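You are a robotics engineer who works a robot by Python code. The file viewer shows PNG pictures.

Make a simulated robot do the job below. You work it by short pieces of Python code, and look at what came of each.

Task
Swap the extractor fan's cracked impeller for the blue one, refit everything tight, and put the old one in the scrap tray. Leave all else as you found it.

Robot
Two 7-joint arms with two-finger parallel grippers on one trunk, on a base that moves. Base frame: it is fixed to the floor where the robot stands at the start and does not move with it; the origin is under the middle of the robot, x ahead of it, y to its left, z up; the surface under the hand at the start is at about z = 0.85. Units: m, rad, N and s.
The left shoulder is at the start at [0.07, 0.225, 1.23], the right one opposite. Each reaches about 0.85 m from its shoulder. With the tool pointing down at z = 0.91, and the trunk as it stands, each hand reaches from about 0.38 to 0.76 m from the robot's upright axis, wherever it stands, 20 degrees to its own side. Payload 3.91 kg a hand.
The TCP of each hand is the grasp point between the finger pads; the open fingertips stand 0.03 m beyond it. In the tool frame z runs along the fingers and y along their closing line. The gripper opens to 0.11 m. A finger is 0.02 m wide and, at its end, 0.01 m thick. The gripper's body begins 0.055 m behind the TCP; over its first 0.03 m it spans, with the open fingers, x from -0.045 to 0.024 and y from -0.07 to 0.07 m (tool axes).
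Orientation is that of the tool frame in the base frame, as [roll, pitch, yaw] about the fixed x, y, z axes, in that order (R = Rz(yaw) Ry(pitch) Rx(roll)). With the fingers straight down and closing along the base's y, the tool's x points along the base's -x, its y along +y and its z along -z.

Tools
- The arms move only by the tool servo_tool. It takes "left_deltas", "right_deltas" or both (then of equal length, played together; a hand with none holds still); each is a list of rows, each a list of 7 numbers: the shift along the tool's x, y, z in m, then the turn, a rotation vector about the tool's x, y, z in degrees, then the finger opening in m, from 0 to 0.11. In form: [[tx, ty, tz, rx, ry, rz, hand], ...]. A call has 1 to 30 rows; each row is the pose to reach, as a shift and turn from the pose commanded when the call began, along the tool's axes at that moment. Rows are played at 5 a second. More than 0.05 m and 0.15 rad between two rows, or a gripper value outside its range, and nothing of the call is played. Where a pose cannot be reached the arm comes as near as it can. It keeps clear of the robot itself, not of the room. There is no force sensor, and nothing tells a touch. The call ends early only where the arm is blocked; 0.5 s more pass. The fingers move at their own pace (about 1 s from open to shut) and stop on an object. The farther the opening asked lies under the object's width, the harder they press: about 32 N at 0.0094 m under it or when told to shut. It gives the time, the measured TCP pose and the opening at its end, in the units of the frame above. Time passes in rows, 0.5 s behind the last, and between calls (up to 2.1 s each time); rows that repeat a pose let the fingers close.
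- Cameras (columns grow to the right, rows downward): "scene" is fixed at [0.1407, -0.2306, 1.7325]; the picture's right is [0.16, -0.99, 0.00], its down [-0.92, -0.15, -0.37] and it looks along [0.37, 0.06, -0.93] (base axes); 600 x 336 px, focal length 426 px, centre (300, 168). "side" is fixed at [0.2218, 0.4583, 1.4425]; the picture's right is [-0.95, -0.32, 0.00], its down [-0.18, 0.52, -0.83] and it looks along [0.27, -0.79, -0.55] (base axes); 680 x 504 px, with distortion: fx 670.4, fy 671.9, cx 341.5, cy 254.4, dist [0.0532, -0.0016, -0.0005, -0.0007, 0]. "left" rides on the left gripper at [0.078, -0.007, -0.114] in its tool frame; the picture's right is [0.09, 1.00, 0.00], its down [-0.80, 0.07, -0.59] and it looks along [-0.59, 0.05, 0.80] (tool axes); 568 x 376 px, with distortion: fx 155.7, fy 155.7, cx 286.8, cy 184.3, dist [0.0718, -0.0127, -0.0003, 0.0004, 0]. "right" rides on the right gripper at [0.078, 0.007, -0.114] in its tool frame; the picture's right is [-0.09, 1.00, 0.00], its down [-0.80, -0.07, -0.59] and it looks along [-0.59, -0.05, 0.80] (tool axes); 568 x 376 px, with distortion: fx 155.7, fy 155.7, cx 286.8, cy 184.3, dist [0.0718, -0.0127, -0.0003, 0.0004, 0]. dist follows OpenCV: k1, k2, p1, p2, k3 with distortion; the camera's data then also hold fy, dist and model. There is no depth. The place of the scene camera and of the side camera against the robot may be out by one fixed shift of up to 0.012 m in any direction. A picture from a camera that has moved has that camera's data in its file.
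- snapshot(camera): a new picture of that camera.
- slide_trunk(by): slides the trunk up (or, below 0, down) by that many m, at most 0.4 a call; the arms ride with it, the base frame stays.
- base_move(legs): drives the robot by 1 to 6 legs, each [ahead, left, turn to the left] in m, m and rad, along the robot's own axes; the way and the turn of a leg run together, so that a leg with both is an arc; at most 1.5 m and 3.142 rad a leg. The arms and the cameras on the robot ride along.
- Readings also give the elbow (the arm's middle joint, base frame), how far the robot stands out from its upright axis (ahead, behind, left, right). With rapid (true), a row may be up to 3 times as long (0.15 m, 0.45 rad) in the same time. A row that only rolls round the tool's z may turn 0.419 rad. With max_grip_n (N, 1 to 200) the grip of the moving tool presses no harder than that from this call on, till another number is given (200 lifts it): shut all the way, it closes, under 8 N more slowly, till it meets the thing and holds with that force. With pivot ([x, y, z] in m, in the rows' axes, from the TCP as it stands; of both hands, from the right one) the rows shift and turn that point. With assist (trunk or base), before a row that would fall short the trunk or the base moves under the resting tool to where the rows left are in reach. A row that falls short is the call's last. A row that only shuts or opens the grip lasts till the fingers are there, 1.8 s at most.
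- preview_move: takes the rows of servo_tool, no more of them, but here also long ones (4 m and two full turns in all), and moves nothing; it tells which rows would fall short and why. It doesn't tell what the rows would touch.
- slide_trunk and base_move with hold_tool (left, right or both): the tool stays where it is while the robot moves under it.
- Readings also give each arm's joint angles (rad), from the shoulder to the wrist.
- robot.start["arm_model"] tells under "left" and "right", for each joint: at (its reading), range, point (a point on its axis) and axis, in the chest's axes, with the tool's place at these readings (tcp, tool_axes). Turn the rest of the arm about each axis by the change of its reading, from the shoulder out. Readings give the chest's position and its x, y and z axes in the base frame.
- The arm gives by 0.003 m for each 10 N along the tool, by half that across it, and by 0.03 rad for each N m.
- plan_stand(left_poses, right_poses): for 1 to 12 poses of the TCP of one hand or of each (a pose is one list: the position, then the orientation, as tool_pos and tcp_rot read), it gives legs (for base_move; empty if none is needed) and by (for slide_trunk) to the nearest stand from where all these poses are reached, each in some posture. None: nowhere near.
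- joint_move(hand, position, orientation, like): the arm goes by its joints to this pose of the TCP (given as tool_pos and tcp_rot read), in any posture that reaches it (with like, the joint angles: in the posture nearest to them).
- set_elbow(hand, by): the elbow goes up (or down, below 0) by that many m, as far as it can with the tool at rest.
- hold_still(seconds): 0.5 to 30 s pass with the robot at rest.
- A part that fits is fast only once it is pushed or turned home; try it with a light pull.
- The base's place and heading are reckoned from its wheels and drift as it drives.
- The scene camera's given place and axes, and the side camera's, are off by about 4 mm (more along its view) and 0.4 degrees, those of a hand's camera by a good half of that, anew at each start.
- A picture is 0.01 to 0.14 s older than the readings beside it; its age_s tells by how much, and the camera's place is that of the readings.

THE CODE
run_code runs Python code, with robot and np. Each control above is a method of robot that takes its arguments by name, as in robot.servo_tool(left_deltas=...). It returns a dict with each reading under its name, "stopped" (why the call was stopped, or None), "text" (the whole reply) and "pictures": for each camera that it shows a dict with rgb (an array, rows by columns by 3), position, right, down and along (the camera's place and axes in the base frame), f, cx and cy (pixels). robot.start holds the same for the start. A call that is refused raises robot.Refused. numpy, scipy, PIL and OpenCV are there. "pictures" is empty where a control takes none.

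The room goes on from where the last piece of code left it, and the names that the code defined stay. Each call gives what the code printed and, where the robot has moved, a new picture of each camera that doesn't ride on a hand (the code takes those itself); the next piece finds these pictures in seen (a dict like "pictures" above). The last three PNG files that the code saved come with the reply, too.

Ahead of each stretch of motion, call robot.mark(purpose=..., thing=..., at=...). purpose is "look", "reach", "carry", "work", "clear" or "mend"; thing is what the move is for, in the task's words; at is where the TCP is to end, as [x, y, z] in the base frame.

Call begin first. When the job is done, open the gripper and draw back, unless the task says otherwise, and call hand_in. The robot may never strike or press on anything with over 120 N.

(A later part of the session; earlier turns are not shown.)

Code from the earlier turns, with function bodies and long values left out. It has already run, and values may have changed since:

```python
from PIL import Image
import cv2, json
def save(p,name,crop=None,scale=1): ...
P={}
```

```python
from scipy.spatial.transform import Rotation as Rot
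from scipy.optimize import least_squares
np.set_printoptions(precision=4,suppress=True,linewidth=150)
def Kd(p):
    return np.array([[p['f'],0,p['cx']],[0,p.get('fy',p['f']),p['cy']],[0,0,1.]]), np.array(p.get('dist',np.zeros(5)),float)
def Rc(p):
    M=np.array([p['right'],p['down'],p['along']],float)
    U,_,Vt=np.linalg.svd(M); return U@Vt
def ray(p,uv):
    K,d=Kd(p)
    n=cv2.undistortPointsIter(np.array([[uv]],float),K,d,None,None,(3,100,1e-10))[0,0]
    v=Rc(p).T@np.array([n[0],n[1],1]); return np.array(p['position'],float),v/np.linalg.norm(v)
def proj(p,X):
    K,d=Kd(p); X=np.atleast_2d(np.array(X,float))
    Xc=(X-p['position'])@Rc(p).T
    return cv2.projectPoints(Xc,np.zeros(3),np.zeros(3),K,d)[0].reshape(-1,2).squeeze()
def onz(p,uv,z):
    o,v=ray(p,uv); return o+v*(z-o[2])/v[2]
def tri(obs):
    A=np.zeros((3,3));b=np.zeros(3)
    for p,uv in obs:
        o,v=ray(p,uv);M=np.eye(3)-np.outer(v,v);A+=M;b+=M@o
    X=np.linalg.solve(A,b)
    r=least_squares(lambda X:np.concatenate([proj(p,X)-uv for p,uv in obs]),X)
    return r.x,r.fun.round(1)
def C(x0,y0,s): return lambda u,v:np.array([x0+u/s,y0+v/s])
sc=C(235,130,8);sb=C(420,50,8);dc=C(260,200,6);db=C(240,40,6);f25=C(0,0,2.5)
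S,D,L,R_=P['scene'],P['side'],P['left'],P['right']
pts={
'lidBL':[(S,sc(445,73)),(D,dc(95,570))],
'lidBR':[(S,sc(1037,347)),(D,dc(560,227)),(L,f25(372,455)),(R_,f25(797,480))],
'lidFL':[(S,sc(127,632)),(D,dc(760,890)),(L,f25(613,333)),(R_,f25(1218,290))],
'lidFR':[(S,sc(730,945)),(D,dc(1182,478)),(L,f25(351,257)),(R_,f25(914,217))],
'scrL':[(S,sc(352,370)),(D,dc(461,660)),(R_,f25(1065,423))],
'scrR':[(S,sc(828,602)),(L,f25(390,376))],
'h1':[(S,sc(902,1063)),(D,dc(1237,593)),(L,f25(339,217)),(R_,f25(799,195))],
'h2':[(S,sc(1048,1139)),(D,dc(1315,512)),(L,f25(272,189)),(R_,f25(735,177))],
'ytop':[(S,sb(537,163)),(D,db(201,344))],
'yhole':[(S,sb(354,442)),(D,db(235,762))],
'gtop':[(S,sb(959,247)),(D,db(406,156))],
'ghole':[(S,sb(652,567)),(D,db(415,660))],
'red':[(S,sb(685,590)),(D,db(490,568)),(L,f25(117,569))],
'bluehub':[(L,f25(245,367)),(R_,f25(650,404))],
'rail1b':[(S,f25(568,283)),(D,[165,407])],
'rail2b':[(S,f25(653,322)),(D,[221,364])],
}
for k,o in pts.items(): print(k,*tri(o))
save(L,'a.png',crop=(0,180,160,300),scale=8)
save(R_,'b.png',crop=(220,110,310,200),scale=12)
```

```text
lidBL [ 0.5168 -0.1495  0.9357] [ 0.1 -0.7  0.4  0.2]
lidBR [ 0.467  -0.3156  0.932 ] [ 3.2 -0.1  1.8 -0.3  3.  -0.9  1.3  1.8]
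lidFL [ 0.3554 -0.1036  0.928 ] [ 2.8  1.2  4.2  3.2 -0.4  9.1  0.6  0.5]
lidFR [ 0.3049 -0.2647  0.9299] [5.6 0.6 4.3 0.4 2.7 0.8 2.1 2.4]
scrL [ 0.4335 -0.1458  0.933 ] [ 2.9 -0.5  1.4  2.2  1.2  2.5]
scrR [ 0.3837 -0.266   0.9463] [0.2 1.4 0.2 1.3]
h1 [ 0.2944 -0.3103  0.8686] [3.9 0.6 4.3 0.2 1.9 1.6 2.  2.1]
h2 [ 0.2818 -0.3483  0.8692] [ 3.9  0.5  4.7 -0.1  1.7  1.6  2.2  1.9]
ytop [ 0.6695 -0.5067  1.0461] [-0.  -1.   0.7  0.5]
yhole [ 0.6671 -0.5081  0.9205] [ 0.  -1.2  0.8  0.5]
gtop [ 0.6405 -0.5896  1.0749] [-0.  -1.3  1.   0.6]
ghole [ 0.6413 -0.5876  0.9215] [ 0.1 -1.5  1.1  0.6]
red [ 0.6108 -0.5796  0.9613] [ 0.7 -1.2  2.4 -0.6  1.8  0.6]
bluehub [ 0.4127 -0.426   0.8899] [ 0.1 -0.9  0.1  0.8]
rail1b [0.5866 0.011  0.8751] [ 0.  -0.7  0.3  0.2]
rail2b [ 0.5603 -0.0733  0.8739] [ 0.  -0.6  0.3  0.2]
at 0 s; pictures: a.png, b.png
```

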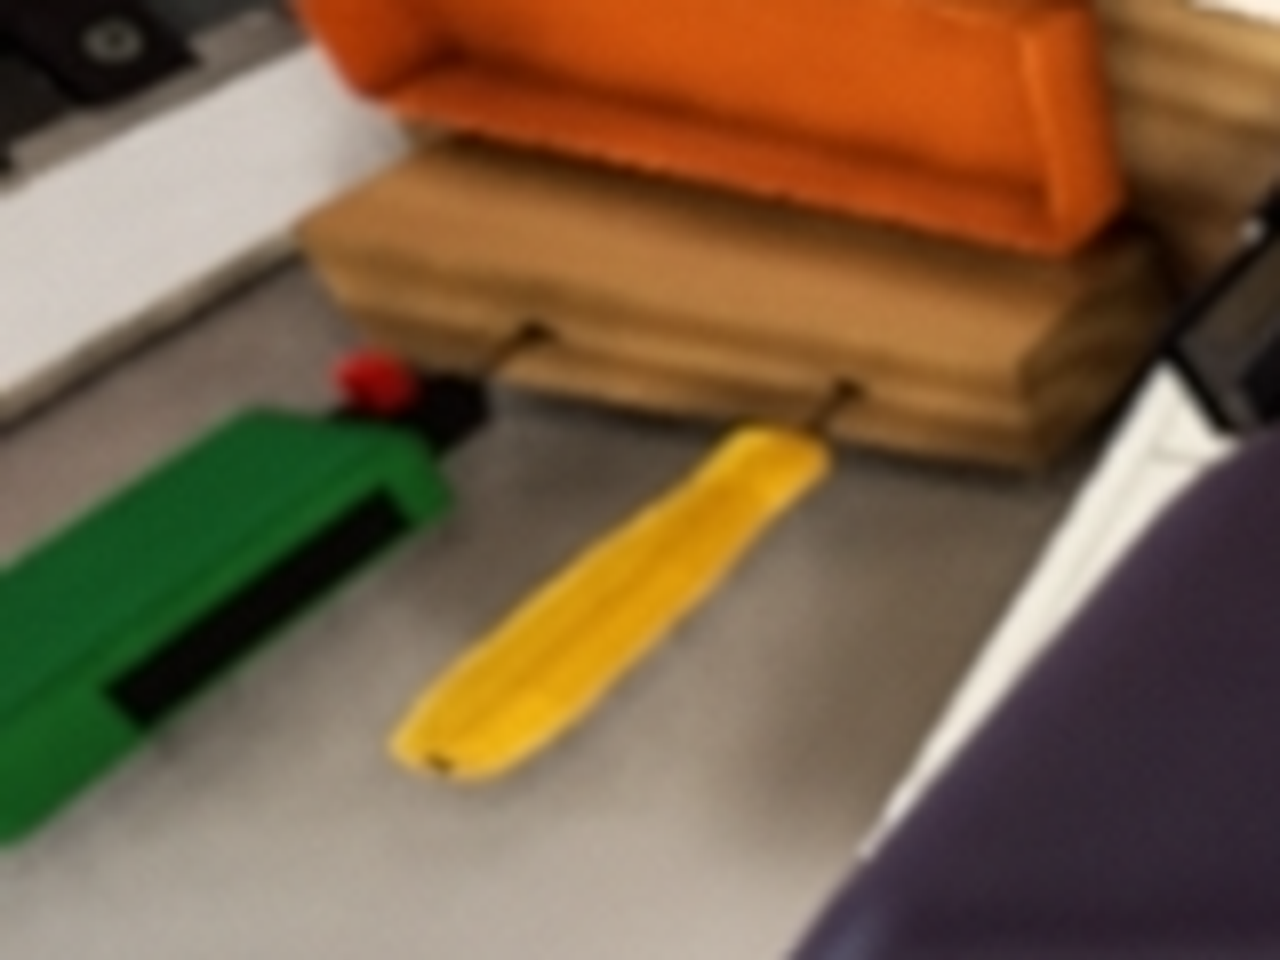

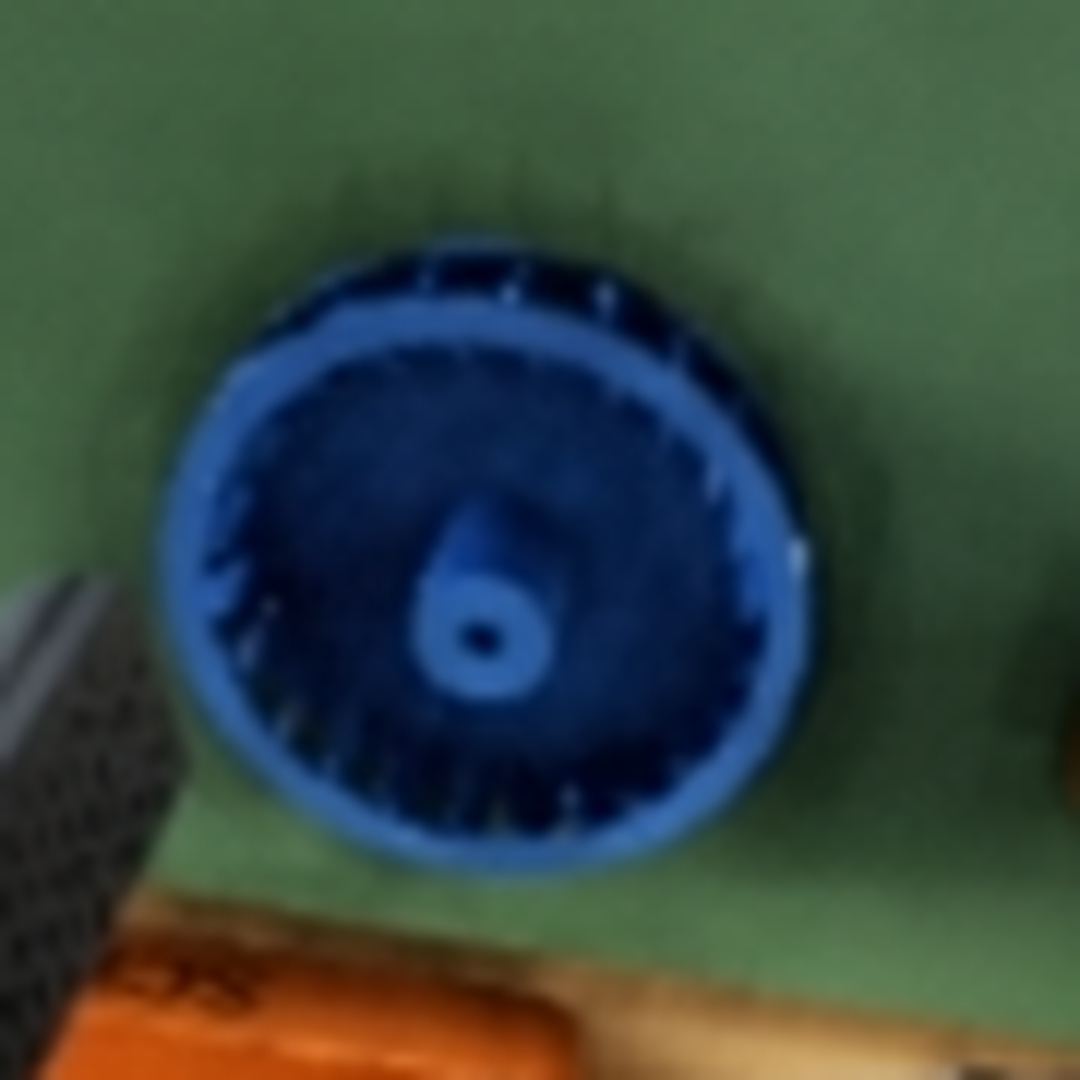

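```python
def corr(p,d):
    q=dict(p); Rr=Rot.from_rotvec(d[3:6]).as_matrix()
    q['position']=np.array(p['position'])+d[:3]
    for k in('right','down','along'): q[k]=Rr@np.array(p[k])
    return q
pts['lidFL']=pts['lidFL'][:2]+pts['lidFL'][3:]
pts['ytop'].append((L,C(0,180,8)(437,763)))
pts['yhole'].append((L,C(0,180,8)(848,388)))
pts['ghole'].append((L,C(0,180,8)(535,333)))
pts['bluehub'][1]=(R_,C(220,110,12)(481,637))
cams=[S,D,L,R_]; names=list(pts)
def ci(p): return [i for i,c in enumerate(cams) if c is p][0]
X0=np.array([tri(pts[k])[0] for k in names])
def res(x):
    d=x[:24].reshape(4,6); sh=x[24:27]; X=x[27:].reshape(-1,3)
    cc=[corr(cams[i],d[i]+(np.r_[sh,0,0,0] if i<2 else 0)) for i in range(4)]
    r=[(proj(cc[ci(p)],X[j])-uv)/0.4 for j,k in enumerate(names) for p,uv in pts[k]]
    r+= [d[:2,:3].ravel()/0.003,d[:2,3:].ravel()/0.005,d[2:,:3].ravel()/0.0015,d[2:,3:].ravel()/0.003,sh/0.006]
    return np.concatenate(r)
s=least_squares(res,np.r_[np.zeros(27),X0.ravel()],loss='soft_l1')
print(s.x[:24].reshape(4,6),s.x[24:27],s.cost)
W={k:x for k,x in zip(names,s.x[27:].reshape(-1,3))}
for k in W: print(k,W[k])
dS=s.x[:6]+np.r_[s.x[24:27],0,0,0]; dD=s.x[6:12]+np.r_[s.x[24:27],0,0,0]
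S2,D2=corr(S,dS),corr(D,dD)
print('lid yaw',np.degrees(np.arctan2(*(W['lidBL']-W['lidFL'])[1::-1])),np.degrees(np.arctan2(*(W['lidBR']-W['lidFR'])[1::-1])))
for n,uv in dict(matBL=f25(543,218),matFR=f25(1190,750),benchBR=sb(925,735),benchBL=f25(540,200),wallfoot=f25(1030,222)).items(): print(n,onz(S2,uv,0.853))
print('switch',tri([(S2,f25(1120,25)),(D2,[198,78])]))
print('cardTR',tri([(S2,f25(1088,70)),(D2,C(0,60,4)(890,70))]))
print('cardBR',tri([(S2,f25(946,382)),(D2,C(0,60,4)(1225,800))]))
print('trayBR',tri([(S2,sb(782,872)),(D2,db(668,745))]))
print('trayBL',tri([(L,C(0,180,8)(1075,250)),(D2,db(272,985))]))
print('trayFL',tri([(L,C(0,180,8)(1030,20)),(D2,db(585,1103))]))
yaw=np.pi-np.radians(17)
for nm,p in dict(y=[.669,-.507,1.03],yup=[.669,-.507,1.12],g=[.641,-.588,1.05]).items():
    print(nm,robot.plan_stand(right_poses=[p+[np.pi,0,yaw]])['text'])
```

```text
[[ 0.0011 -0.0027 -0.002  -0.0047  0.0005  0.0008]
 [-0.0019  0.0013  0.0019  0.0003  0.0018 -0.0032]
 [-0.0003 -0.0001 -0.0003 -0.0006 -0.0001 -0.0002]
 [ 0.0005  0.0003  0.0003  0.0001 -0.0006 -0.001 ]] [-0.0025 -0.004  -0.0001] 21.79414871323303
lidBL [ 0.5135 -0.1597  0.9315]
lidBR [ 0.4621 -0.3187  0.9335]
lidFL [ 0.3539 -0.1084  0.9315]
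lidFR [ 0.3029 -0.2675  0.9308]
scrL [ 0.4283 -0.1511  0.9353]
scrR [ 0.3878 -0.2761  0.9336]
h1 [ 0.2922 -0.313   0.8689]
h2 [ 0.2799 -0.351   0.8688]
ytop [ 0.6654 -0.5164  1.045 ]
yhole [ 0.663  -0.5186  0.9188]
gtop [ 0.6359 -0.5985  1.0749]
ghole [ 0.6368 -0.598   0.9202]
red [ 0.6094 -0.5892  0.9573]
bluehub [ 0.4138 -0.4256  0.8918]
rail1b [0.5849 0.0013 0.8686]
rail2b [ 0.5578 -0.0835  0.8683]
lid yaw -17.818330575366797 -17.807036694678846
matBL [0.6577 0.045  0.853 ]
matFR [ 0.2644 -0.5736  0.853 ]
benchBR [ 0.636  -0.7041  0.853 ]
benchBL [0.6769 0.0526 0.853 ]
wallfoot [ 0.7304 -0.4164  0.853 ]
switch (array([ 0.7457, -0.4216,  1.0994]), array([ 0.1,  0.9, -0.6, -0.4]))
cardTR (array([ 0.6886, -0.3957,  1.1145]), array([-0. , -0.1,  0.1,  0.1]))
cardBR (array([ 0.5497, -0.3528,  0.853 ]), array([-0. ,  0.1, -0. , -0. ]))
trayBR (array([ 0.573 , -0.6508,  0.8775]), array([-0. ,  0.3, -0.2, -0.1]))
trayBL (array([ 0.6267, -0.4558,  0.8835]), array([-0.2,  0.4,  0.1,  0.3]))
trayFL (array([ 0.5223, -0.426 ,  0.8809]), array([-0.6,  1.5,  0.4,  1. ]))
y legs: [[0.0, -0.15, 0.0], [0.0, 0.0, 0.524]]
by: 0.0
yup legs: [[0.0, -0.15, 0.0], [0.0, 0.0, 0.524]]
by: 0.1
g legs: [[0.0, -0.15, 0.0], [0.0, 0.0, 0.524]]
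by: 0.0
at 0 s; pictures: scene, side
```

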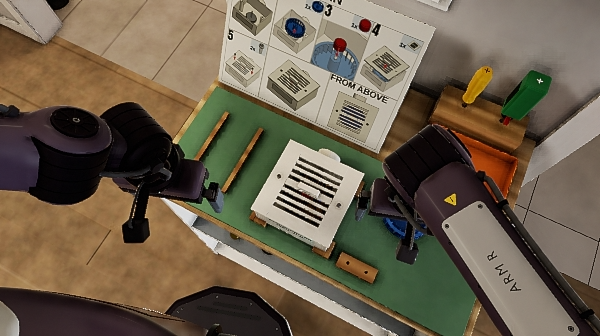

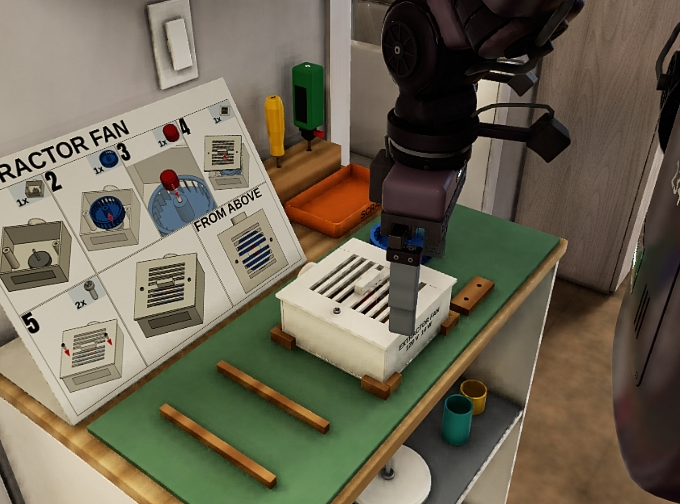

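```python
TH=np.radians(-17.8); U=np.array([np.cos(TH),np.sin(TH),0]); V=np.array([-np.sin(TH),np.cos(TH),0]); Z=np.array([0,0,1.])
def uv(p): return np.array([p@U,p@V,p[2]])
L2=corr(L,s.x[12:18]);R2=corr(R_,s.x[18:24])
print('bench front top',uv(onz(S2,f25(600,595),0.85)),uv(onz(S2,f25(1000,812),0.85)))
print('base screw',tri([(S2,f25(542,742)),(L2,f25(758,160))]),tri([(S2,f25(679,782)),(L2,f25(698,153))]))
print('base tip',tri([(S2,f25(538,715)),(L2,f25(765,184))]),tri([(S2,f25(615,727)),(L2,f25(700,180))]))
for z in (0.2,0.25,0.3):
    print(z,[onz(L2,f25(*q),z)[:2] for q in [(765,184),(700,180),(635,125),(595,25),(835,140),(893,55)]])
print('cab foot',uv(tri([(S2,f25(540,633)),(L2,f25(775,253))])[0]))
save(L,'a.png',crop=(200,0,400,180),scale=6)
save(S,'b.png',crop=(140,180,340,336),scale=6)
```

```text
bench front top [0.3216 0.0126 0.85  ] [ 0.316  -0.3494  0.85  ]
base screw (array([0.2179, 0.0465, 0.2724]), array([-0.2,  0.2, -0.2,  0.2])) (array([ 0.2188, -0.098 , -0.3413]), array([-0.7,  1.1, -1. ,  1.5]))
base tip (array([0.2542, 0.0708, 0.219 ]), array([-0.2,  0.3, -0.3,  0.4])) (array([ 0.2497, -0.0559,  0.3505]), array([ 0.5, -0.9,  0.7, -1.1]))
0.2 [array([0.253 , 0.0741]), array([ 0.2581, -0.0633]), array([ 0.1867, -0.195 ]), array([ 0.0669, -0.2574]), array([0.1748, 0.2014]), array([0.0574, 0.2721])]
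0.25 [array([0.2518, 0.069 ]), array([ 0.2566, -0.0618]), array([ 0.1887, -0.187 ]), array([ 0.0747, -0.2464]), array([0.1775, 0.1901]), array([0.0657, 0.2575])]
0.3 [array([0.2507, 0.0639]), array([ 0.2552, -0.0602]), array([ 0.1908, -0.179 ]), array([ 0.0826, -0.2355]), array([0.1801, 0.1789]), array([0.074 , 0.2428])]
cab foot [ 0.3438  0.2788 -0.085 ]
at 0 s; pictures: a.png, b.png
```

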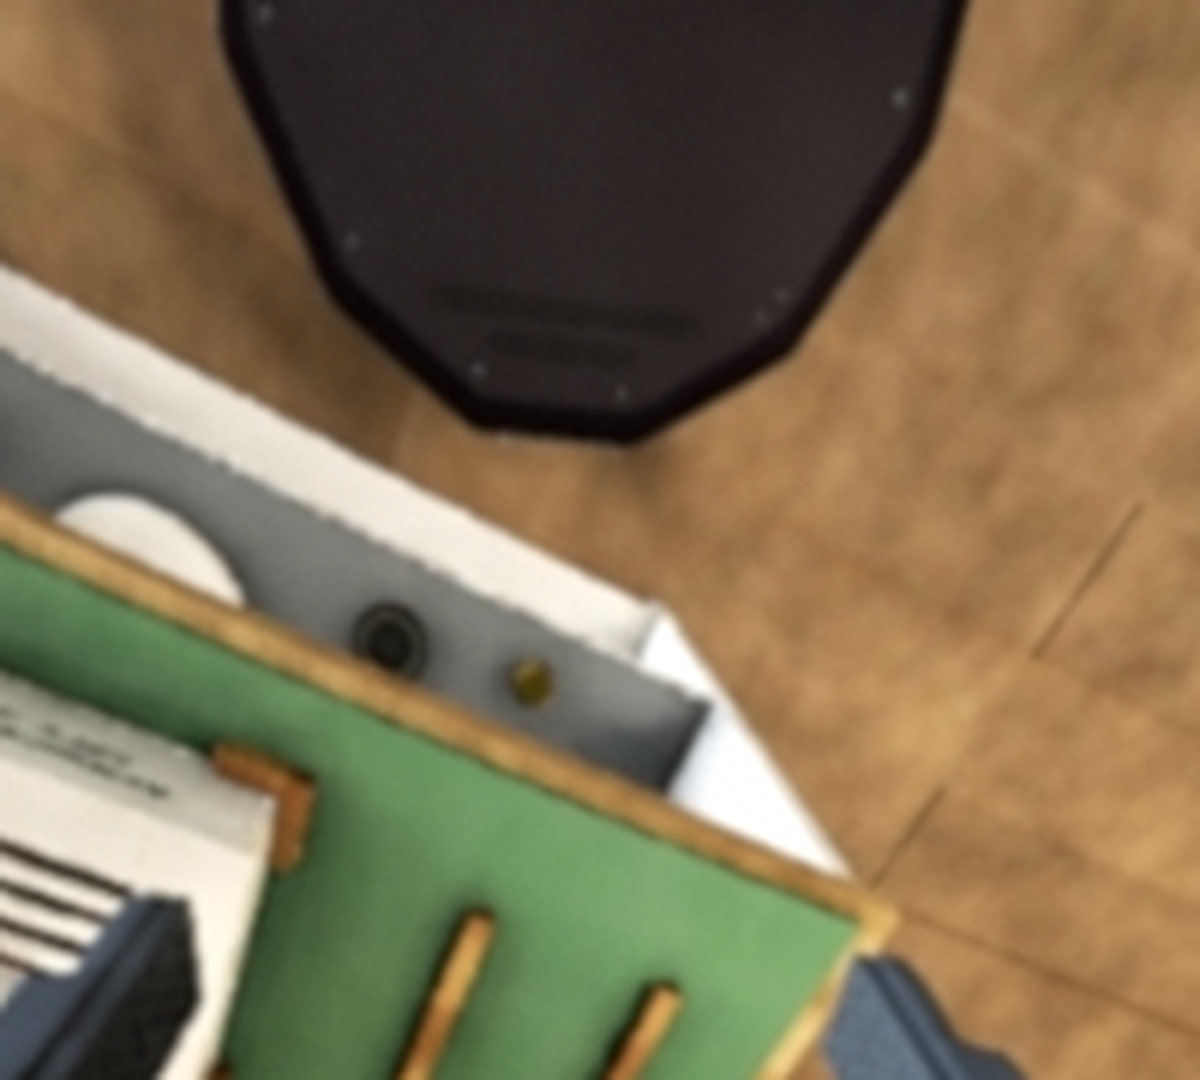

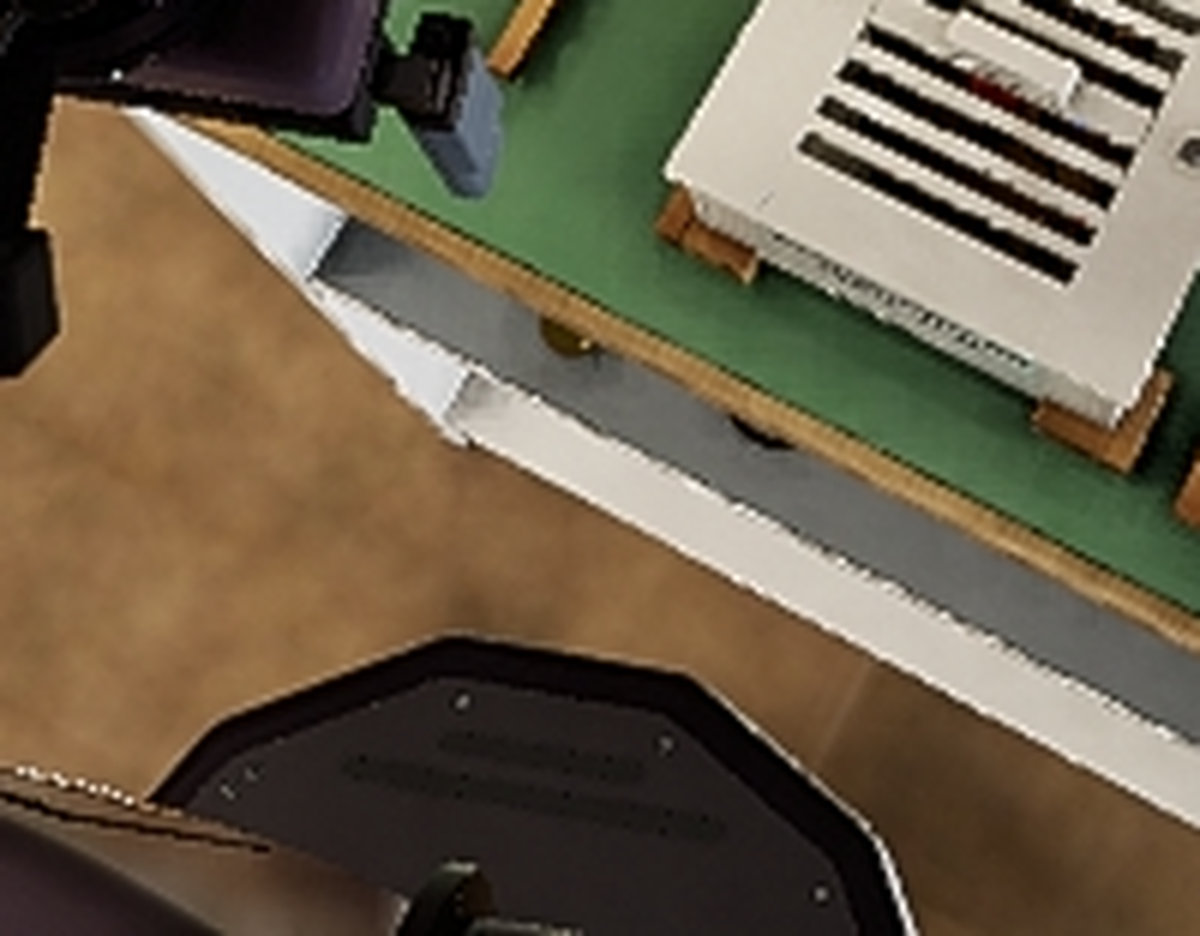

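```python
AM=robot.start['arm_model']
def fk(h,q):
    m=AM[h]; R=np.eye(3); t=np.zeros(3); pts_=[]
    for i in range(7):
        a=np.array(m['axis'][i]);a=a/np.linalg.norm(a);p=np.array(m['point'][i])
        pts_.append(R@p+t)
        Ri=Rot.from_rotvec(a*(q[i]-m['at'][i])).as_matrix()
        t=R@(p-Ri@p)+t; R=R@Ri
    return R@np.array(m['tcp'])+t, R@np.array(m['tool_axes']).T, np.array(pts_)
def Rdown(psi): # psi: yaw of the hand relative to 'default' (camera toward -x), ccw from above
    return Rot.from_euler('xyz',[np.pi,0,np.pi+psi]).as_matrix()
def ik(h,p,R,q0,stand=(0,0,0,1.23),w=0.003):
    Rb=Rot.from_euler('z',stand[2]).as_matrix(); o=np.array([stand[0]+0.003,stand[1]-0.002,stand[3]])
    pc=Rb.T@(np.array(p)-o); Rc_=Rb.T@R
    rg=np.array(AM[h]['range'])
    def f(q):
        a,b,_=fk(h,q); return np.r_[a-pc,0.2*Rot.from_matrix(b@Rc_.T).as_rotvec(),w*(q-q0)]
    r=least_squares(f,np.clip(q0,rg[:,0]+.031,rg[:,1]-.031),bounds=(rg[:,0]+.03,rg[:,1]-.03))
    return r.x,np.linalg.norm(r.fun[:6]),Rb@fk(h,r.x)[2][3]+o
qR=np.array(AM['right']['at']);qL=np.array(AM['left']['at'])
# max reach
for h in('right',):
    print([round(np.linalg.norm(fk(h,np.r_[qR[:3],e,qR[4:]])[2][5]-fk(h,qR)[2][1]),3) for e in(0.04,0.2,0.4,0.6,0.8,1.0)])
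ctr=(W['lidBL']+W['lidBR']+W['lidFL']+W['lidFR'])/4
print(ctr,uv(ctr))
tg=[('right','y',[.664,-.517,1.028],TH),('right','yup',[.664,-.517,1.11],TH),('right','g',[.636,-.598,1.05],TH),('right','sL',[.428,-.151,1.09],TH),('right','sR',[.388,-.276,1.09],TH),
('right','h1',[.292,-.313,1.03],TH),('right','h2',[.28,-.351,1.03],TH),('right','blue',[.414,-.426,.9],TH),('right','fan',[.408,-.214,.92],TH),('right','tray',[.55,-.54,.9],TH),
('left','lid',[.408,-.214,.965],TH-np.pi/2),('left','cap',[.408,-.214,.94],TH-np.pi/2),('left','rail',[.53,-.03,.91],TH-np.pi/2)]
for st in [(0,0,0),(0.025,-0.05,np.radians(10)),(0.02,-0.08,np.radians(15)),(0.0,-0.10,np.radians(15)),(0.01,-0.06,np.radians(20))]:
    print('stand',st,'u',np.dot(st[:2],U[:2]))
    for h,n,p,ps in tg:
        q,e,el=ik(h,p,Rdown(ps),qR if h=='right' else qL,st+(1.23,))
        print('  ',h,n,round(e,4),q.round(2),el.round(2))
```

```text
[np.float64(0.613), np.float64(0.613), np.float64(0.608), np.float64(0.597), np.float64(0.58), np.float64(0.558)]
[ 0.4081 -0.2136  0.9318] [ 0.4538 -0.0786  0.9318]
stand (0, 0, 0) u 0.0
   right y 0.0452 [-1.12  2.54  0.34  0.78 -0.8   0.87  2.28] [ 0.3  -0.39  1.32]
   right yup 0.0538 [-1.08  2.54  0.59  0.64 -1.21  0.75  1.95] [ 0.3  -0.39  1.34]
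   right g 0.0348 [-1.12  2.54 -0.14  0.65 -0.07  1.2   2.77] [ 0.3  -0.4   1.32]
   right sL 0.0227 [-0.93  2.47  1.18  1.91 -1.44  0.53  2.97] [ 0.27 -0.4   1.37]
   right sR 0.0001 [-0.29  2.34  0.44  2.19 -1.13  0.6   2.93] [ 0.15 -0.43  1.43]
   right h1 0.0019 [ 0.05  1.87  0.12  2.48 -1.44  0.32  2.83] [ 0.08 -0.51  1.32]
   right h2 0.0002 [ 0.36  2.09 -0.32  2.48 -1.23  0.36  2.68] [ 0.04 -0.49  1.37]
   right blue 0.0001 [-0.72  2.11  0.16  1.83 -0.87  0.24  2.47] [ 0.19 -0.48  1.34]
   right fan 0.0107 [-1.12  2.3   0.85  2.05 -1.08  0.11  2.97] [ 0.27 -0.44  1.31]
   right tray 0.008 [-1.12  2.54 -0.1   1.11 -0.22  0.8   2.7 ] [ 0.3  -0.4   1.32]
   left lid 0.1533 [ 1.56 -0.37 -2.4   0.51  1.44  1.98 -2.91] [0.34 0.1  1.21]
   left cap 0.1603 [ 1.5  -0.37 -2.49  0.44  1.44  1.89 -2.97] [0.34 0.11 1.19]
   left rail 0.311 [ 2.58 -0.37 -2.54  1.91 -0.06  0.33 -2.97] [0.23 0.11 1.46]
stand (0.025, -0.05, np.float64(0.17453292519943295)) u 0.039088000066708754
   right y 0.0003 [-0.97  2.49  0.06  0.93 -0.8   1.    2.38] [ 0.37 -0.4   1.35]
   right yup 0.0036 [-0.96  2.54  0.14  0.72 -1.21  1.09  2.01] [ 0.37 -0.39  1.36]
   right g 0.0003 [-0.94  2.43 -0.13  0.83 -0.7   1.13  2.3 ] [ 0.36 -0.42  1.35]
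   right sL 0.0592 [-0.83  2.32  1.1   2.03 -1.44  0.61  2.97] [ 0.33 -0.43  1.37]
   right sR 0.0163 [-0.1   2.01  0.45  2.38 -1.44  0.56  2.97] [ 0.21 -0.52  1.36]
   right h1 0.0533 [ 0.34  1.91 -0.23  2.48 -1.44  0.48  2.88] [ 0.17 -0.54  1.33]
   right h2 0.0494 [ 0.8   2.04 -0.72  2.48 -1.44  0.47  2.65] [ 0.1  -0.54  1.33]
   right blue 0.0001 [-0.07  1.94 -0.45  2.09 -0.95  0.08  2.53] [ 0.21 -0.53  1.33]
   right fan 0.0345 [-1.12  1.99  0.85  2.25 -1.13  0.    2.97] [ 0.3  -0.5   1.28]
   right tray 0.0001 [-0.83  2.09  0.09  1.37 -0.83  0.49  2.3 ] [ 0.3  -0.49  1.32]
   left lid 0.1739 [ 1.6  -0.37 -2.34  0.66  1.44  1.98 -2.97] [0.35 0.11 1.22]
   left cap 0.2729 [ 2.94 -0.37 -2.13  1.97  0.2   0.53 -2.97] [0.14 0.07 1.5 ]
   left rail 0.1279 [ 1.34 -0.37 -2.54  0.13  1.44  1.98 -2.97] [0.34 0.11 1.15]
stand (0.02, -0.08, np.float64(0.2617993877991494)) u 0.04349821225189123
   right y 0.0002 [-0.85  2.38  0.06  1.05 -0.9   0.89  2.35] [ 0.37 -0.43  1.36]
   right yup 0.0002 [-0.74  2.5  -0.09  1.   -0.94  1.08  2.31] [ 0.36 -0.41  1.4 ]
   right g 0.0003 [-0.79  2.34 -0.14  0.96 -0.85  1.01  2.22] [ 0.36 -0.45  1.36]
   right sL 0.071 [-0.81  2.31  1.06  2.01 -1.44  0.64  2.97] [ 0.36 -0.44  1.37]
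   right sR 0.03 [ 0.06  1.99  0.3   2.4  -1.44  0.6   2.97] [ 0.23 -0.54  1.36]
   right h1 0.0661 [ 0.31  1.91 -0.2   2.48 -1.44  0.51  2.97] [ 0.21 -0.56  1.33]
   right h2 0.0647 [ 0.81  2.06 -0.75  2.48 -1.44  0.51  2.72] [ 0.14 -0.56  1.33]
   right blue 0.0001 [ 0.02  2.02 -0.61  2.17 -0.85  0.07  2.63] [ 0.23 -0.54  1.35]
   right fan 0.0447 [-1.12  1.89  0.85  2.28 -1.13 -0.02  2.97] [ 0.32 -0.52  1.27]
   right tray 0.0001 [-0.63  1.96 -0.01  1.45 -0.93  0.38  2.28] [ 0.3  -0.53  1.31]
   left lid 0.1774 [ 1.61 -0.37 -2.33  0.7   1.44  1.98 -2.97] [0.33 0.11 1.23]
   left cap 0.2836 [ 2.94 -0.37 -2.15  1.94  0.28  0.6  -2.97] [0.12 0.05 1.5 ]
   left rail 0.1361 [ 1.38 -0.37 -2.54  0.18  1.44  1.98 -2.97] [0.32 0.11 1.16]
stand (0.0, -0.1, np.float64(0.2617993877991494)) u 0.030569530496310567
   right y 0.0002 [-0.93  2.44  0.08  0.98 -0.86  0.94  2.41] [ 0.36 -0.43  1.35]
   right yup 0.0005 [-0.84  2.54 -0.    0.89 -1.02  1.11  2.27] [ 0.36 -0.41  1.38]
   right g 0.0003 [-0.85  2.38 -0.11  0.92 -0.81  1.04  2.29] [ 0.35 -0.46  1.36]
   right sL 0.0679 [-0.86  2.43  1.08  1.89 -1.44  0.65  2.97] [ 0.35 -0.43  1.38]
   right sR 0.0352 [-0.22  2.01  0.54  2.31 -1.44  0.58  2.97] [ 0.24 -0.55  1.36]
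   right h1 0.0568 [ 0.23  1.86 -0.09  2.48 -1.44  0.48  2.97] [ 0.2  -0.58  1.32]
   right h2 0.057 [ 0.54  1.95 -0.44  2.48 -1.44  0.49  2.88] [ 0.16 -0.58  1.33]
   right blue 0.0001 [-0.08  1.92 -0.42  2.13 -0.98  0.05  2.66] [ 0.22 -0.57  1.32]
   right fan 0.0506 [-1.12  2.01  0.85  2.2  -1.08  0.04  2.97] [ 0.32 -0.52  1.28]
   right tray 0.0001 [-0.76  2.04  0.07  1.43 -0.87  0.43  2.36] [ 0.3  -0.53  1.32]
   left lid 0.1651 [ 1.61 -0.37 -2.36  0.66  1.44  1.98 -2.97] [0.31 0.09 1.23]
   left cap 0.1734 [ 1.55 -0.37 -2.39  0.62  1.44  1.98 -2.97] [0.31 0.09 1.21]
   left rail 0.1403 [ 1.35 -0.36 -2.54  0.1   1.44  1.98 -2.97] [0.3  0.09 1.15]
stand (0.01, -0.06, np.float64(0.3490658503988659)) u 0.027863012225207727
   right y 0.0002 [-0.8   2.29 -0.07  0.99 -0.9   0.92  2.29] [ 0.37 -0.41  1.35]
   right yup 0.0003 [-0.69  2.42 -0.24  0.96 -0.91  1.12  2.26] [ 0.37 -0.38  1.39]
   right g 0.0003 [-0.75  2.25 -0.3   0.88 -0.8   1.07  2.19] [ 0.36 -0.42  1.35]
   right sL 0.063 [-0.59  2.13  0.85  2.12 -1.44  0.62  2.97] [ 0.34 -0.44  1.37]
   right sR 0.014 [ 0.46  2.05 -0.11  2.45 -1.44  0.59  2.97] [ 0.2  -0.51  1.36]
   right h1 0.0634 [ 0.85  2.08 -0.8   2.48 -1.44  0.51  2.77] [ 0.16 -0.53  1.33]
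   right h2 0.0563 [ 1.06  2.28 -1.04  2.48 -1.44  0.49  2.53] [ 0.09 -0.53  1.33]
   right blue 0.0001 [ 0.12  2.14 -0.88  2.15 -0.69  0.14  2.58] [ 0.24 -0.5   1.38]
   right fan 0.0261 [ 0.74  1.42 -0.92  2.29 -1.44 -0.15  2.97] [ 0.3  -0.51  1.2 ]
   right tray 0.0001 [-0.33  1.83 -0.27  1.37 -1.02  0.36  2.14] [ 0.29 -0.51  1.29]
   left lid 0.2098 [ 1.61 -0.37 -2.26  0.74  1.44  1.98 -2.97] [0.3  0.15 1.23]
   left cap 0.3012 [ 2.94 -0.37 -2.1   1.9   0.3   0.61 -2.97] [0.1  0.08 1.5 ]
   left rail 0.1537 [ 1.44 -0.37 -2.54  0.3   1.44  1.98 -2.97] [0.29 0.15 1.18]
at 0 s; pictures: none, as the robot has not moved
```

```python
import time
def rod(a,t):
    K=np.array([[0,-a[2],a[1]],[a[2],0,-a[0]],[-a[1],a[0],0]]);t=np.asarray(t)[:,None,None]
    return np.eye(3)+np.sin(t)*K+(1-np.cos(t))*(K@K)
def fkb(h,Q):
    m=AM[h];n=len(Q);R=np.tile(np.eye(3),(n,1,1));t=np.zeros((n,3));Ps=[];As=[]
    for i in range(7):
        a=np.array(m['axis'][i]);a=a/np.linalg.norm(a);p=np.array(m['point'][i])
        Ps.append(R@p+t);As.append(R@a)
        Ri=rod(a,Q[:,i]-m['at'][i]); t=np.einsum('nij,nj->ni',R,p-Ri@p)+t;R=R@Ri
    return R@np.array(m['tcp'])+t,R@np.array(m['tool_axes']).T,np.stack(Ps,1),np.stack(As,1)
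def ikb(h,pc,Q,it=25):
    Q=Q.copy();rg=np.array(AM[h]['range'])
    for k in range(it):
        p,R,Ps,As=fkb(h,Q);z=R[:,:,2]
        e=np.c_[pc-p,0.2*(np.array([0,0,-1])-z)]
        J=np.concatenate([np.cross(As,p[:,None]-Ps),0.2*np.cross(As,z[:,None])],2).transpose(0,2,1)
        dq=np.einsum('nji,nj->ni',J,np.linalg.solve(J@J.transpose(0,2,1)+1e-4*np.eye(6),e[...,None])[...,0])
        Q=np.clip(Q+dq*np.minimum(1,0.5/(np.abs(dq).max(1,keepdims=True)+1e-9)),rg[:,0],rg[:,1])
    return Q,np.linalg.norm(e,axis=1),Ps
rng=np.random.default_rng(0)
def best(h,p,st,n=60,q0=None,sp=0.6):
    Rb=Rot.from_euler('z',st[2]).as_matrix();o=np.array([st[0]+.003,st[1]-.002,st[3]])
    pc=Rb.T@(np.array(p)-o);rg=np.array(AM[h]['range'])
    if q0 is None:q0=qR if h=='right' else qL
    Q,e,Ps=ikb(h,pc,np.clip(q0+rng.normal(0,sp,(n,7)),rg[:,0],rg[:,1]))
    mg=np.minimum(Q-rg[:,0],rg[:,1]-Q)[:,:6].min(1);mg[e>5e-4]=-e[e>5e-4]*10
    i=mg.argmax();return mg[i],Q[i],Rb@Ps[i,3]+o
t0=time.time()
for st in [(0,0,0),(0.025,-0.02,np.radians(10)),(0.01,-0.06,np.radians(15)),(0.03,0.0,np.radians(18))]:
    print('stand',np.round(st,3),'u',np.dot(st[:2],U[:2]).round(3))
    for h,n,p,ps in tg:
        print('  ',h,n,[round(best(h,p,st+(zz,))[0],2) for zz in(1.15,1.23,1.30,1.37,1.43)])
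print(time.time()-t0)
```

```text
stand [0 0 0] u 0.0
   right y [np.float64(-0.03), np.float64(-0.01), np.float64(-0.05), np.float64(-0.21), np.float64(-0.35)]
   right yup [np.float64(-0.31), np.float64(-0.03), np.float64(-0.01), np.float64(-0.04), np.float64(-0.15)]
   right g [np.float64(-0.26), np.float64(-0.18), np.float64(-0.2), np.float64(-0.36), np.float64(-0.5)]
   right sL [np.float64(0.25), np.float64(0.06), np.float64(0.06), np.float64(0.02), np.float64(-0.02)]
   right sR [np.float64(0.17), np.float64(0.27), np.float64(0.31), np.float64(0.35), np.float64(0.24)]
   right h1 [np.float64(0.05), np.float64(0.02), np.float64(0.06), np.float64(0.17), np.float64(0.3)]
   right h2 [np.float64(0.08), np.float64(0.04), np.float64(0.08), np.float64(0.19), np.float64(0.31)]
   right blue [np.float64(0.43), np.float64(0.43), np.float64(0.25), np.float64(0.44), np.float64(0.62)]
   right fan [np.float64(0.24), np.float64(0.14), np.float64(0.02), np.float64(0.2), np.float64(0.4)]
   right tray [np.float64(0.12), np.float64(0.24), np.float64(0.4), np.float64(0.18), np.float64(-0.07)]
   left lid [np.float64(-0.54), np.float64(-0.58), np.float64(-0.7), np.float64(-0.62), np.float64(-0.78)]
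   left cap [np.float64(-0.55), np.float64(-0.63), np.float64(-0.64), np.float64(-1.13), np.float64(-0.75)]
   left rail [np.float64(0.32), np.float64(0.33), np.float64(0.31), np.float64(0.26), np.float64(0.1)]
stand [ 0.025 -0.02   0.175] u 0.03
   right y [np.float64(0.01), np.float64(0.1), np.float64(0.11), np.float64(0.07), np.float64(0.0)]
   right yup [np.float64(-0.15), np.float64(0.01), np.float64(0.09), np.float64(0.13), np.float64(0.08)]
   right g [np.float64(0.16), np.float64(0.15), np.float64(0.03), np.float64(0.0), np.float64(0.0)]
   right sL [np.float64(0.14), np.float64(0.22), np.float64(0.25), np.float64(0.19), np.float64(0.09)]
   right sR [np.float64(0.19), np.float64(0.1), np.float64(0.1), np.float64(0.15), np.float64(0.23)]
   right h1 [np.float64(-0.58), np.float64(-0.7), np.float64(-0.45), np.float64(0.0), np.float64(0.14)]
   right h2 [np.float64(-0.42), np.float64(-0.54), np.float64(-0.32), np.float64(0.03), np.float64(0.16)]
   right blue [np.float64(0.4), np.float64(0.48), np.float64(0.6), np.float64(0.6), np.float64(0.73)]
   right fan [np.float64(0.16), np.float64(0.22), np.float64(0.18), np.float64(0.42), np.float64(0.52)]
   right tray [np.float64(0.45), np.float64(0.31), np.float64(0.22), np.float64(0.54), np.float64(0.68)]
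   left lid [np.float64(-1.01), np.float64(-1.11), np.float64(-1.23), np.float64(-1.45), np.float64(-1.32)]
   left cap [np.float64(-1.04), np.float64(-1.14), np.float64(-1.3), np.float64(-1.54), np.float64(-1.89)]
   left rail [np.float64(0.19), np.float64(0.2), np.float64(0.15), np.float64(0.06), np.float64(-0.48)]
stand [ 0.01  -0.06   0.262] u 0.028
   right y [np.float64(0.09), np.float64(0.19), np.float64(0.12), np.float64(0.17), np.float64(0.52)]
   right yup [np.float64(-0.03), np.float64(0.08), np.float64(0.18), np.float64(0.15), np.float64(0.24)]
   right g [np.float64(0.13), np.float64(0.22), np.float64(0.17), np.float64(0.35), np.float64(0.08)]
   right sL [np.float64(0.14), np.float64(0.19), np.float64(0.23), np.float64(0.18), np.float64(0.08)]
   right sR [np.float64(0.18), np.float64(0.09), np.float64(0.07), np.float64(0.13), np.float64(0.21)]
   right h1 [np.float64(-0.78), np.float64(-0.9), np.float64(-0.61), np.float64(-0.11), np.float64(0.12)]
   right h2 [np.float64(-0.7), np.float64(-0.82), np.float64(-0.55), np.float64(-0.11), np.float64(0.11)]
   right blue [np.float64(0.34), np.float64(0.42), np.float64(0.54), np.float64(0.62), np.float64(0.75)]
   right fan [np.float64(0.16), np.float64(0.22), np.float64(0.34), np.float64(0.44), np.float64(0.38)]
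   right tray [np.float64(0.47), np.float64(0.45), np.float64(0.32), np.float64(0.48), np.float64(0.7)]
   left lid [np.float64(-0.92), np.float64(-1.0), np.float64(-1.13), np.float64(-0.89), np.float64(-1.6)]
   left cap [np.float64(-0.94), np.float64(-1.05), np.float64(-1.2), np.float64(-1.46), np.float64(-0.97)]
   left rail [np.float64(0.15), np.float64(0.12), np.float64(0.09), np.float64(-0.2), np.float64(-0.75)]
stand [0.03  0.    0.314] u 0.029
   right y [np.float64(0.21), np.float64(0.29), np.float64(0.19), np.float64(0.34), np.float64(0.46)]
   right yup [np.float64(0.15), np.float64(0.21), np.float64(0.29), np.float64(0.22), np.float64(0.17)]
   right g [np.float64(0.27), np.float64(0.31), np.float64(0.18), np.float64(0.31), np.float64(0.32)]
   right sL [np.float64(0.2), np.float64(0.13), np.float64(0.12), np.float64(0.16), np.float64(0.23)]
   right sR [np.float64(0.11), np.float64(0.03), np.float64(0.02), np.float64(0.07), np.float64(0.17)]
   right h1 [np.float64(-0.66), np.float64(-0.78), np.float64(-0.51), np.float64(-0.1), np.float64(0.14)]
   right h2 [np.float64(-0.44), np.float64(-0.47), np.float64(-0.27), np.float64(0.03), np.float64(0.16)]
   right blue [np.float64(0.36), np.float64(0.47), np.float64(0.59), np.float64(0.74), np.float64(0.91)]
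   right fan [np.float64(0.05), np.float64(0.14), np.float64(0.25), np.float64(0.43), np.float64(0.6)]
   right tray [np.float64(0.51), np.float64(0.64), np.float64(0.37), np.float64(0.57), np.float64(0.67)]
   left lid [np.float64(-1.87), np.float64(-2.02), np.float64(-2.11), np.float64(-1.82), np.float64(-1.85)]
   left cap [np.float64(-1.92), np.float64(-2.07), np.float64(-2.21), np.float64(-1.91), np.float64(-1.97)]
   left rail [np.float64(-0.4), np.float64(-0.53), np.float64(-0.85), np.float64(-1.33), np.float64(-0.97)]
6.619834899902344
at 0 s; pictures: none, as the robot has not moved
```

```python
tg2=[t for t in tg if t[1] in('y','yup','sL','sR','h1','h2','fan','lid','rail')]+[('right','h1f',[.292,-.313,0.9],0),('right','rrail',[.53,-.03,.91],0)]
print([t[1] for t in tg2])
for a in (24,28,33):
  for v0 in (-0.05,-0.12,-0.18,-0.24):
    b=0.035*U+v0*V; st=(b[0],b[1],np.radians(a)+TH)
    print(a,v0,np.round(st,3))
    for zz in (1.23,1.33,1.43):
        print('    ',zz,np.array([best(h,p,st+(zz,),n=40,sp=0.8)[0] for h,n,p,ps in tg2]).round(2))
```

```text
['y', 'yup', 'sL', 'sR', 'h1', 'h2', 'fan', 'lid', 'rail', 'h1f', 'rrail']
24 -0.05 [ 0.018 -0.058  0.108]
     1.23 [-0.09 -0.21  0.04  0.16 -0.63 -0.63  0.14 -0.06  0.35 -0.02  0.31]
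     1.33 [ 0.24  0.06  0.    0.17 -0.22 -0.26 -0.01 -0.24  0.32  0.25  0.32]
     1.43 [ 0.1   0.28  0.3   0.25  0.16  0.16  0.44 -0.33  0.28  0.54  0.39]
24 -0.12 [-0.003 -0.125  0.108]
     1.23 [ 0.01 -0.25  0.09  0.2  -0.38 -0.56  0.14  0.17  0.32  0.03  0.19]
     1.33 [ 0.17  0.02  0.    0.18 -0.07 -0.17  0.11  0.17  0.4   0.29  0.23]
     1.43 [0.46 0.38 0.02 0.08 0.21 0.18 0.44 0.13 0.35 0.57 0.18]
24 -0.18 [-0.022 -0.182  0.108]
     1.23 [ 0.   -0.25  0.    0.06  0.01 -0.26  0.35  0.31  0.37  0.05 -0.29]
     1.33 [0.33 0.05 0.   0.05 0.08 0.01 0.16 0.31 0.39 0.36 0.04]
     1.43 [ 0.49  0.28  0.31 -0.01  0.19  0.18  0.39  0.28  0.42  0.55 -0.24]
24 -0.24 [-0.04  -0.239  0.108]
     1.23 [-0.05 -0.02  0.    0.31  0.08  0.06  0.05  0.42  0.35  0.05 -0.81]
     1.33 [ 0.26  0.08  0.    0.16  0.    0.13  0.18  0.4   0.42  0.11 -1.07]
     1.43 [ 0.36  0.32  0.12  0.14  0.06  0.    0.42  0.4   0.44  0.52 -0.95]
28 -0.05 [ 0.018 -0.058  0.178]
     1.23 [ 0.09 -0.08  0.13  0.11 -0.82 -0.77  0.25 -0.5   0.27 -0.14  0.05]
     1.33 [ 0.25  0.09  0.13  0.11 -0.36 -0.36  0.07 -0.73  0.24  0.22  0.07]
     1.43 [ 0.16  0.24  0.    0.22  0.12  0.13  0.4  -0.38  0.12  0.52  0.41]
28 -0.12 [-0.003 -0.125  0.178]
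     1.23 [ 0.04 -0.28  0.    0.21 -0.58 -0.75  0.05  0.1   0.38 -0.05 -0.01]
     1.33 [ 0.15  0.02  0.    0.21 -0.19 -0.31  0.29  0.06  0.36  0.25  0.3 ]
     1.43 [0.43 0.23 0.08 0.14 0.16 0.14 0.51 0.04 0.22 0.54 0.29]
28 -0.18 [-0.022 -0.182  0.178]
     1.23 [ 0.02 -0.39  0.    0.11 -0.17 -0.45 -0.01  0.2   0.37  0.08  0.04]
     1.33 [ 0.18 -0.01  0.    0.15  0.02 -0.09  0.42  0.22  0.38  0.28  0.12]
     1.43 [ 0.48  0.1  -0.01  0.26  0.25  0.14  0.48  0.21  0.24  0.53  0.01]
28 -0.24 [-0.04  -0.239  0.178]
     1.23 [-0.03 -0.29  0.    0.    0.09 -0.01  0.    0.36  0.34  0.16 -0.19]
     1.33 [ 0.29  0.06  0.3   0.2   0.01  0.06  0.43  0.35  0.23  0.26 -0.7 ]
     1.43 [ 0.52  0.25  0.14  0.    0.16  0.19  0.38  0.34  0.15  0.49 -0.64]
33 -0.05 [ 0.018 -0.058  0.265]
     1.23 [ 0.22  0.12  0.2   0.06 -1.02 -0.92  0.2  -0.99  0.13 -0.3   0.2 ]
     1.33 [ 0.08  0.21  0.25  0.06 -0.54 -0.44  0.26 -0.81  0.1   0.19  0.26]
     1.43 [ 0.24  0.03  0.08  0.18  0.1   0.09  0.51 -1.47 -0.22  0.48  0.48]
33 -0.12 [-0.003 -0.125  0.265]
     1.23 [ 0.16  0.06  0.03  0.14 -0.84 -0.99  0.12  0.    0.25 -0.17  0.05]
     1.33 [ 0.09  0.15  0.06  0.14 -0.37 -0.49  0.34 -0.25  0.21  0.21  0.14]
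     1.43 [ 0.35  0.16  0.08  0.24  0.13  0.11  0.44 -0.36  0.12  0.52  0.4 ]
33 -0.18 [-0.022 -0.182  0.265]
     1.23 [ 0.08 -0.14  0.14  0.23 -0.42 -0.71  0.03  0.14  0.33  0.01  0.14]
     1.33 [ 0.11  0.08  0.    0.23 -0.06 -0.31  0.15  0.14  0.27  0.26  0.21]
     1.43 [ 0.44  0.18  0.    0.09  0.2   0.13  0.43  0.1  -0.34  0.57  0.2 ]
33 -0.24 [-0.04  -0.239  0.265]
     1.23 [ 0.1  -0.56  0.    0.1   0.03 -0.26 -0.01  0.27  0.34  0.15  0.04]
     1.33 [-0.07  0.08  0.    0.11  0.09  0.01  0.27  0.2   0.29  0.28  0.08]
     1.43 [ 0.22  0.2   0.07  0.22  0.19 -0.02  0.42  0.23  0.12  0.54 -0.29]
at 0 s; pictures: none, as the robot has not moved
```

```python
def best2(h,p,st,q0=None,n=12,sp=0.5,it=80):
    Rb=Rot.from_euler('z',st[2]).as_matrix();o=np.array([st[0]+.003,st[1]-.002,st[3]])
    pc=Rb.T@(np.array(p)-o);rg=np.array(AM[h]['range'])
    if q0 is None:q0=qR if h=='right' else qL
    Q=np.clip(q0+rng.normal(0,sp,(n,7)),rg[:,0]+.05,rg[:,1]-.05)
    for k in range(it):
        p_,R,Ps,As=fkb(h,Q);z=R[:,:,2]
        e=np.c_[pc-p_,0.2*(np.array([0,0,-1])-z)]
        J=np.concatenate([np.cross(As,p_[:,None]-Ps),0.2*np.cross(As,z[:,None])],2).transpose(0,2,1)
        g=np.exp(-(Q-rg[:,0])/0.12)-np.exp(-(rg[:,1]-Q)/0.12);g[:,6]=0
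        g=0.25*g/(np.abs(g).max(1,keepdims=True)+0.3)*(1-k/it if k<it-5 else 0)
        dq=g+np.einsum('nji,nj->ni',J,np.linalg.solve(J@J.transpose(0,2,1)+1e-5*np.eye(6),(e-np.einsum('nij,nj->ni',J,g))[...,None])[...,0])
        Q=np.clip(Q+dq*np.minimum(1,0.4/(np.abs(dq).max(1,keepdims=True)+1e-9)),rg[:,0],rg[:,1])
    e=np.linalg.norm(e,axis=1);mg=np.minimum(Q-rg[:,0],rg[:,1]-Q)[:,:6].min(1);mg[e>5e-4]=-e[e>5e-4]*10
    i=mg.argmax();return mg[i],Q[i],Rb@Ps[i,3]+o
print([t[1] for t in tg2])
for a,v0 in ((20,-0.10),(24,-0.09),(24,-0.12),(24,-0.15),(27,-0.14)):
    b=0.032*U+v0*V; st=(b[0],b[1],np.radians(a)+TH)
    print(a,v0,np.round(st,3))
    for zz in (1.36,1.42):
        o=[best2(h,p,st+(zz,)) for h,n,p,ps in tg2]
        print('    ',zz,np.array([x[0] for x in o]).round(2))
        if a==24 and v0==-0.12:
            for t,x in zip(tg2,o):print('         ',t[1],x[1].round(2),x[2].round(2))
```

```text
['y', 'yup', 'sL', 'sR', 'h1', 'h2', 'fan', 'lid', 'rail', 'h1f', 'rrail']
20 -0.1 [-0.    -0.105  0.038]
     1.36 [0.44 0.27 0.42 0.31 0.07 0.05 0.38 0.16 0.43 0.39 0.17]
     1.42 [0.43 0.4  0.41 0.33 0.04 0.18 0.43 0.15 0.45 0.57 0.17]
24 -0.09 [ 0.003 -0.095  0.108]
     1.36 [0.43 0.02 0.39 0.25 0.02 0.   0.35 0.06 0.38 0.32 0.22]
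     1.42 [0.47 0.38 0.39 0.29 0.17 0.14 0.32 0.04 0.3  0.53 0.3 ]
24 -0.12 [-0.006 -0.124  0.108]
     1.36 [0.43 0.04 0.41 0.3  0.05 0.02 0.38 0.14 0.41 0.37 0.16]
          y [ 1.02  0.44  0.26  0.49 -1.   -1.57  2.36] [ 0.34 -0.45  1.24]
          yup [ 1.71  0.43 -2.53  0.4  -1.28  0.87  2.49] [ 0.37 -0.43  1.38]
          sL [ 2.04  0.36 -2.14  1.91 -1.06  0.29  1.98] [ 0.36 -0.4   1.48]
          sR [ 2.11  0.82 -2.22  2.22 -1.17  0.15  2.81] [ 0.3  -0.53  1.46]
          h1 [ 1.69  1.13 -2.03  2.46 -1.3  -0.23  1.86] [ 0.26 -0.59  1.37]
          h2 [ 1.3   1.37 -1.62  2.5  -1.42 -0.28  2.38] [ 0.2  -0.62  1.34]
          fan [ 1.43  0.59 -2.01  1.78 -1.09 -0.21  2.25] [ 0.36 -0.46  1.32]
          lid [ 1.5  -0.27 -1.97  1.22 -1.19  0.07 -1.86] [0.33 0.04 1.33]
          rail [ 1.43  0.03 -2.09  0.97 -1.06  0.17 -2.76] [0.33 0.13 1.31]
          h1f [ 1.21  1.04 -1.98  2.14 -1.02 -0.53  2.12] [ 0.27 -0.57  1.29]
          rrail [ 1.15 -0.18 -1.39  0.5  -1.31 -0.41  1.33] [ 0.35 -0.24  1.25]
     1.42 [0.46 0.37 0.41 0.32 0.19 0.16 0.37 0.12 0.35 0.54 0.19]
          y [ 0.92  0.41  0.21  0.49 -0.66 -1.46  2.12] [ 0.33 -0.44  1.27]
          yup [ 1.06  0.44  0.3   0.49 -1.08 -1.63  2.7 ] [ 0.34 -0.45  1.31]
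          sL [ 1.85  0.36 -2.13  1.84 -1.06  0.14  2.34] [ 0.37 -0.4   1.49]
          sR [ 1.87  0.83 -2.17  2.14 -1.14 -0.03  1.63] [ 0.32 -0.53  1.47]
          h1 [ 1.35  1.12 -1.91  2.32 -1.23 -0.42  2.71] [ 0.26 -0.58  1.38]
          h2 [ 0.93  1.32 -1.48  2.36 -1.29 -0.47  1.65] [ 0.19 -0.62  1.37]
          fan [ 1.15  0.58 -1.81  1.61 -1.09 -0.36  2.65] [ 0.34 -0.46  1.31]
          lid [ 1.28 -0.28 -1.92  1.03 -1.21 -0.11 -2.12] [0.32 0.04 1.33]
          rail [ 1.25 -0.05 -2.04  0.71 -1.03  0.11 -2.47] [0.32 0.11 1.32]
          h1f [ 1.08  0.96 -2.01  1.97 -0.84 -0.56  2.16] [ 0.27 -0.56  1.33]
          rrail [ 0.79 -0.21 -0.62  0.5  -0.82 -1.15  2.95] [ 0.3  -0.24  1.23]
24 -0.15 [-0.015 -0.153  0.108]
     1.36 [-1.1   0.2   0.41  0.33  0.09  0.04  0.41  0.21  0.42  0.3   0.13]
     1.42 [0.45 0.37 0.41 0.35 0.22 0.18 0.34 0.2  0.4  0.5  0.08]
27 -0.14 [-0.012 -0.143  0.161]
     1.36 [ 0.32  0.15  0.41  0.29  0.04  0.   -1.35  0.13  0.37  0.36  0.22]
     1.42 [0.46 0.23 0.41 0.32 0.18 0.15 0.38 0.11 0.26 0.34 0.2 ]
at 0 s; pictures: none, as the robot has not moved
```

```python
print('door foot',onz(D2,[615,295],0),onz(D2,[555,280],0))
save(D,'a.png',crop=(130,0,220,110),scale=9)
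save(S,'b.png',crop=(390,0,480,30),scale=12)
```

```text
door foot [-0.0865 -1.6675  0.    ] [ 0.1189 -1.6925  0.    ]
at 0 s; pictures: a.png, b.png
```

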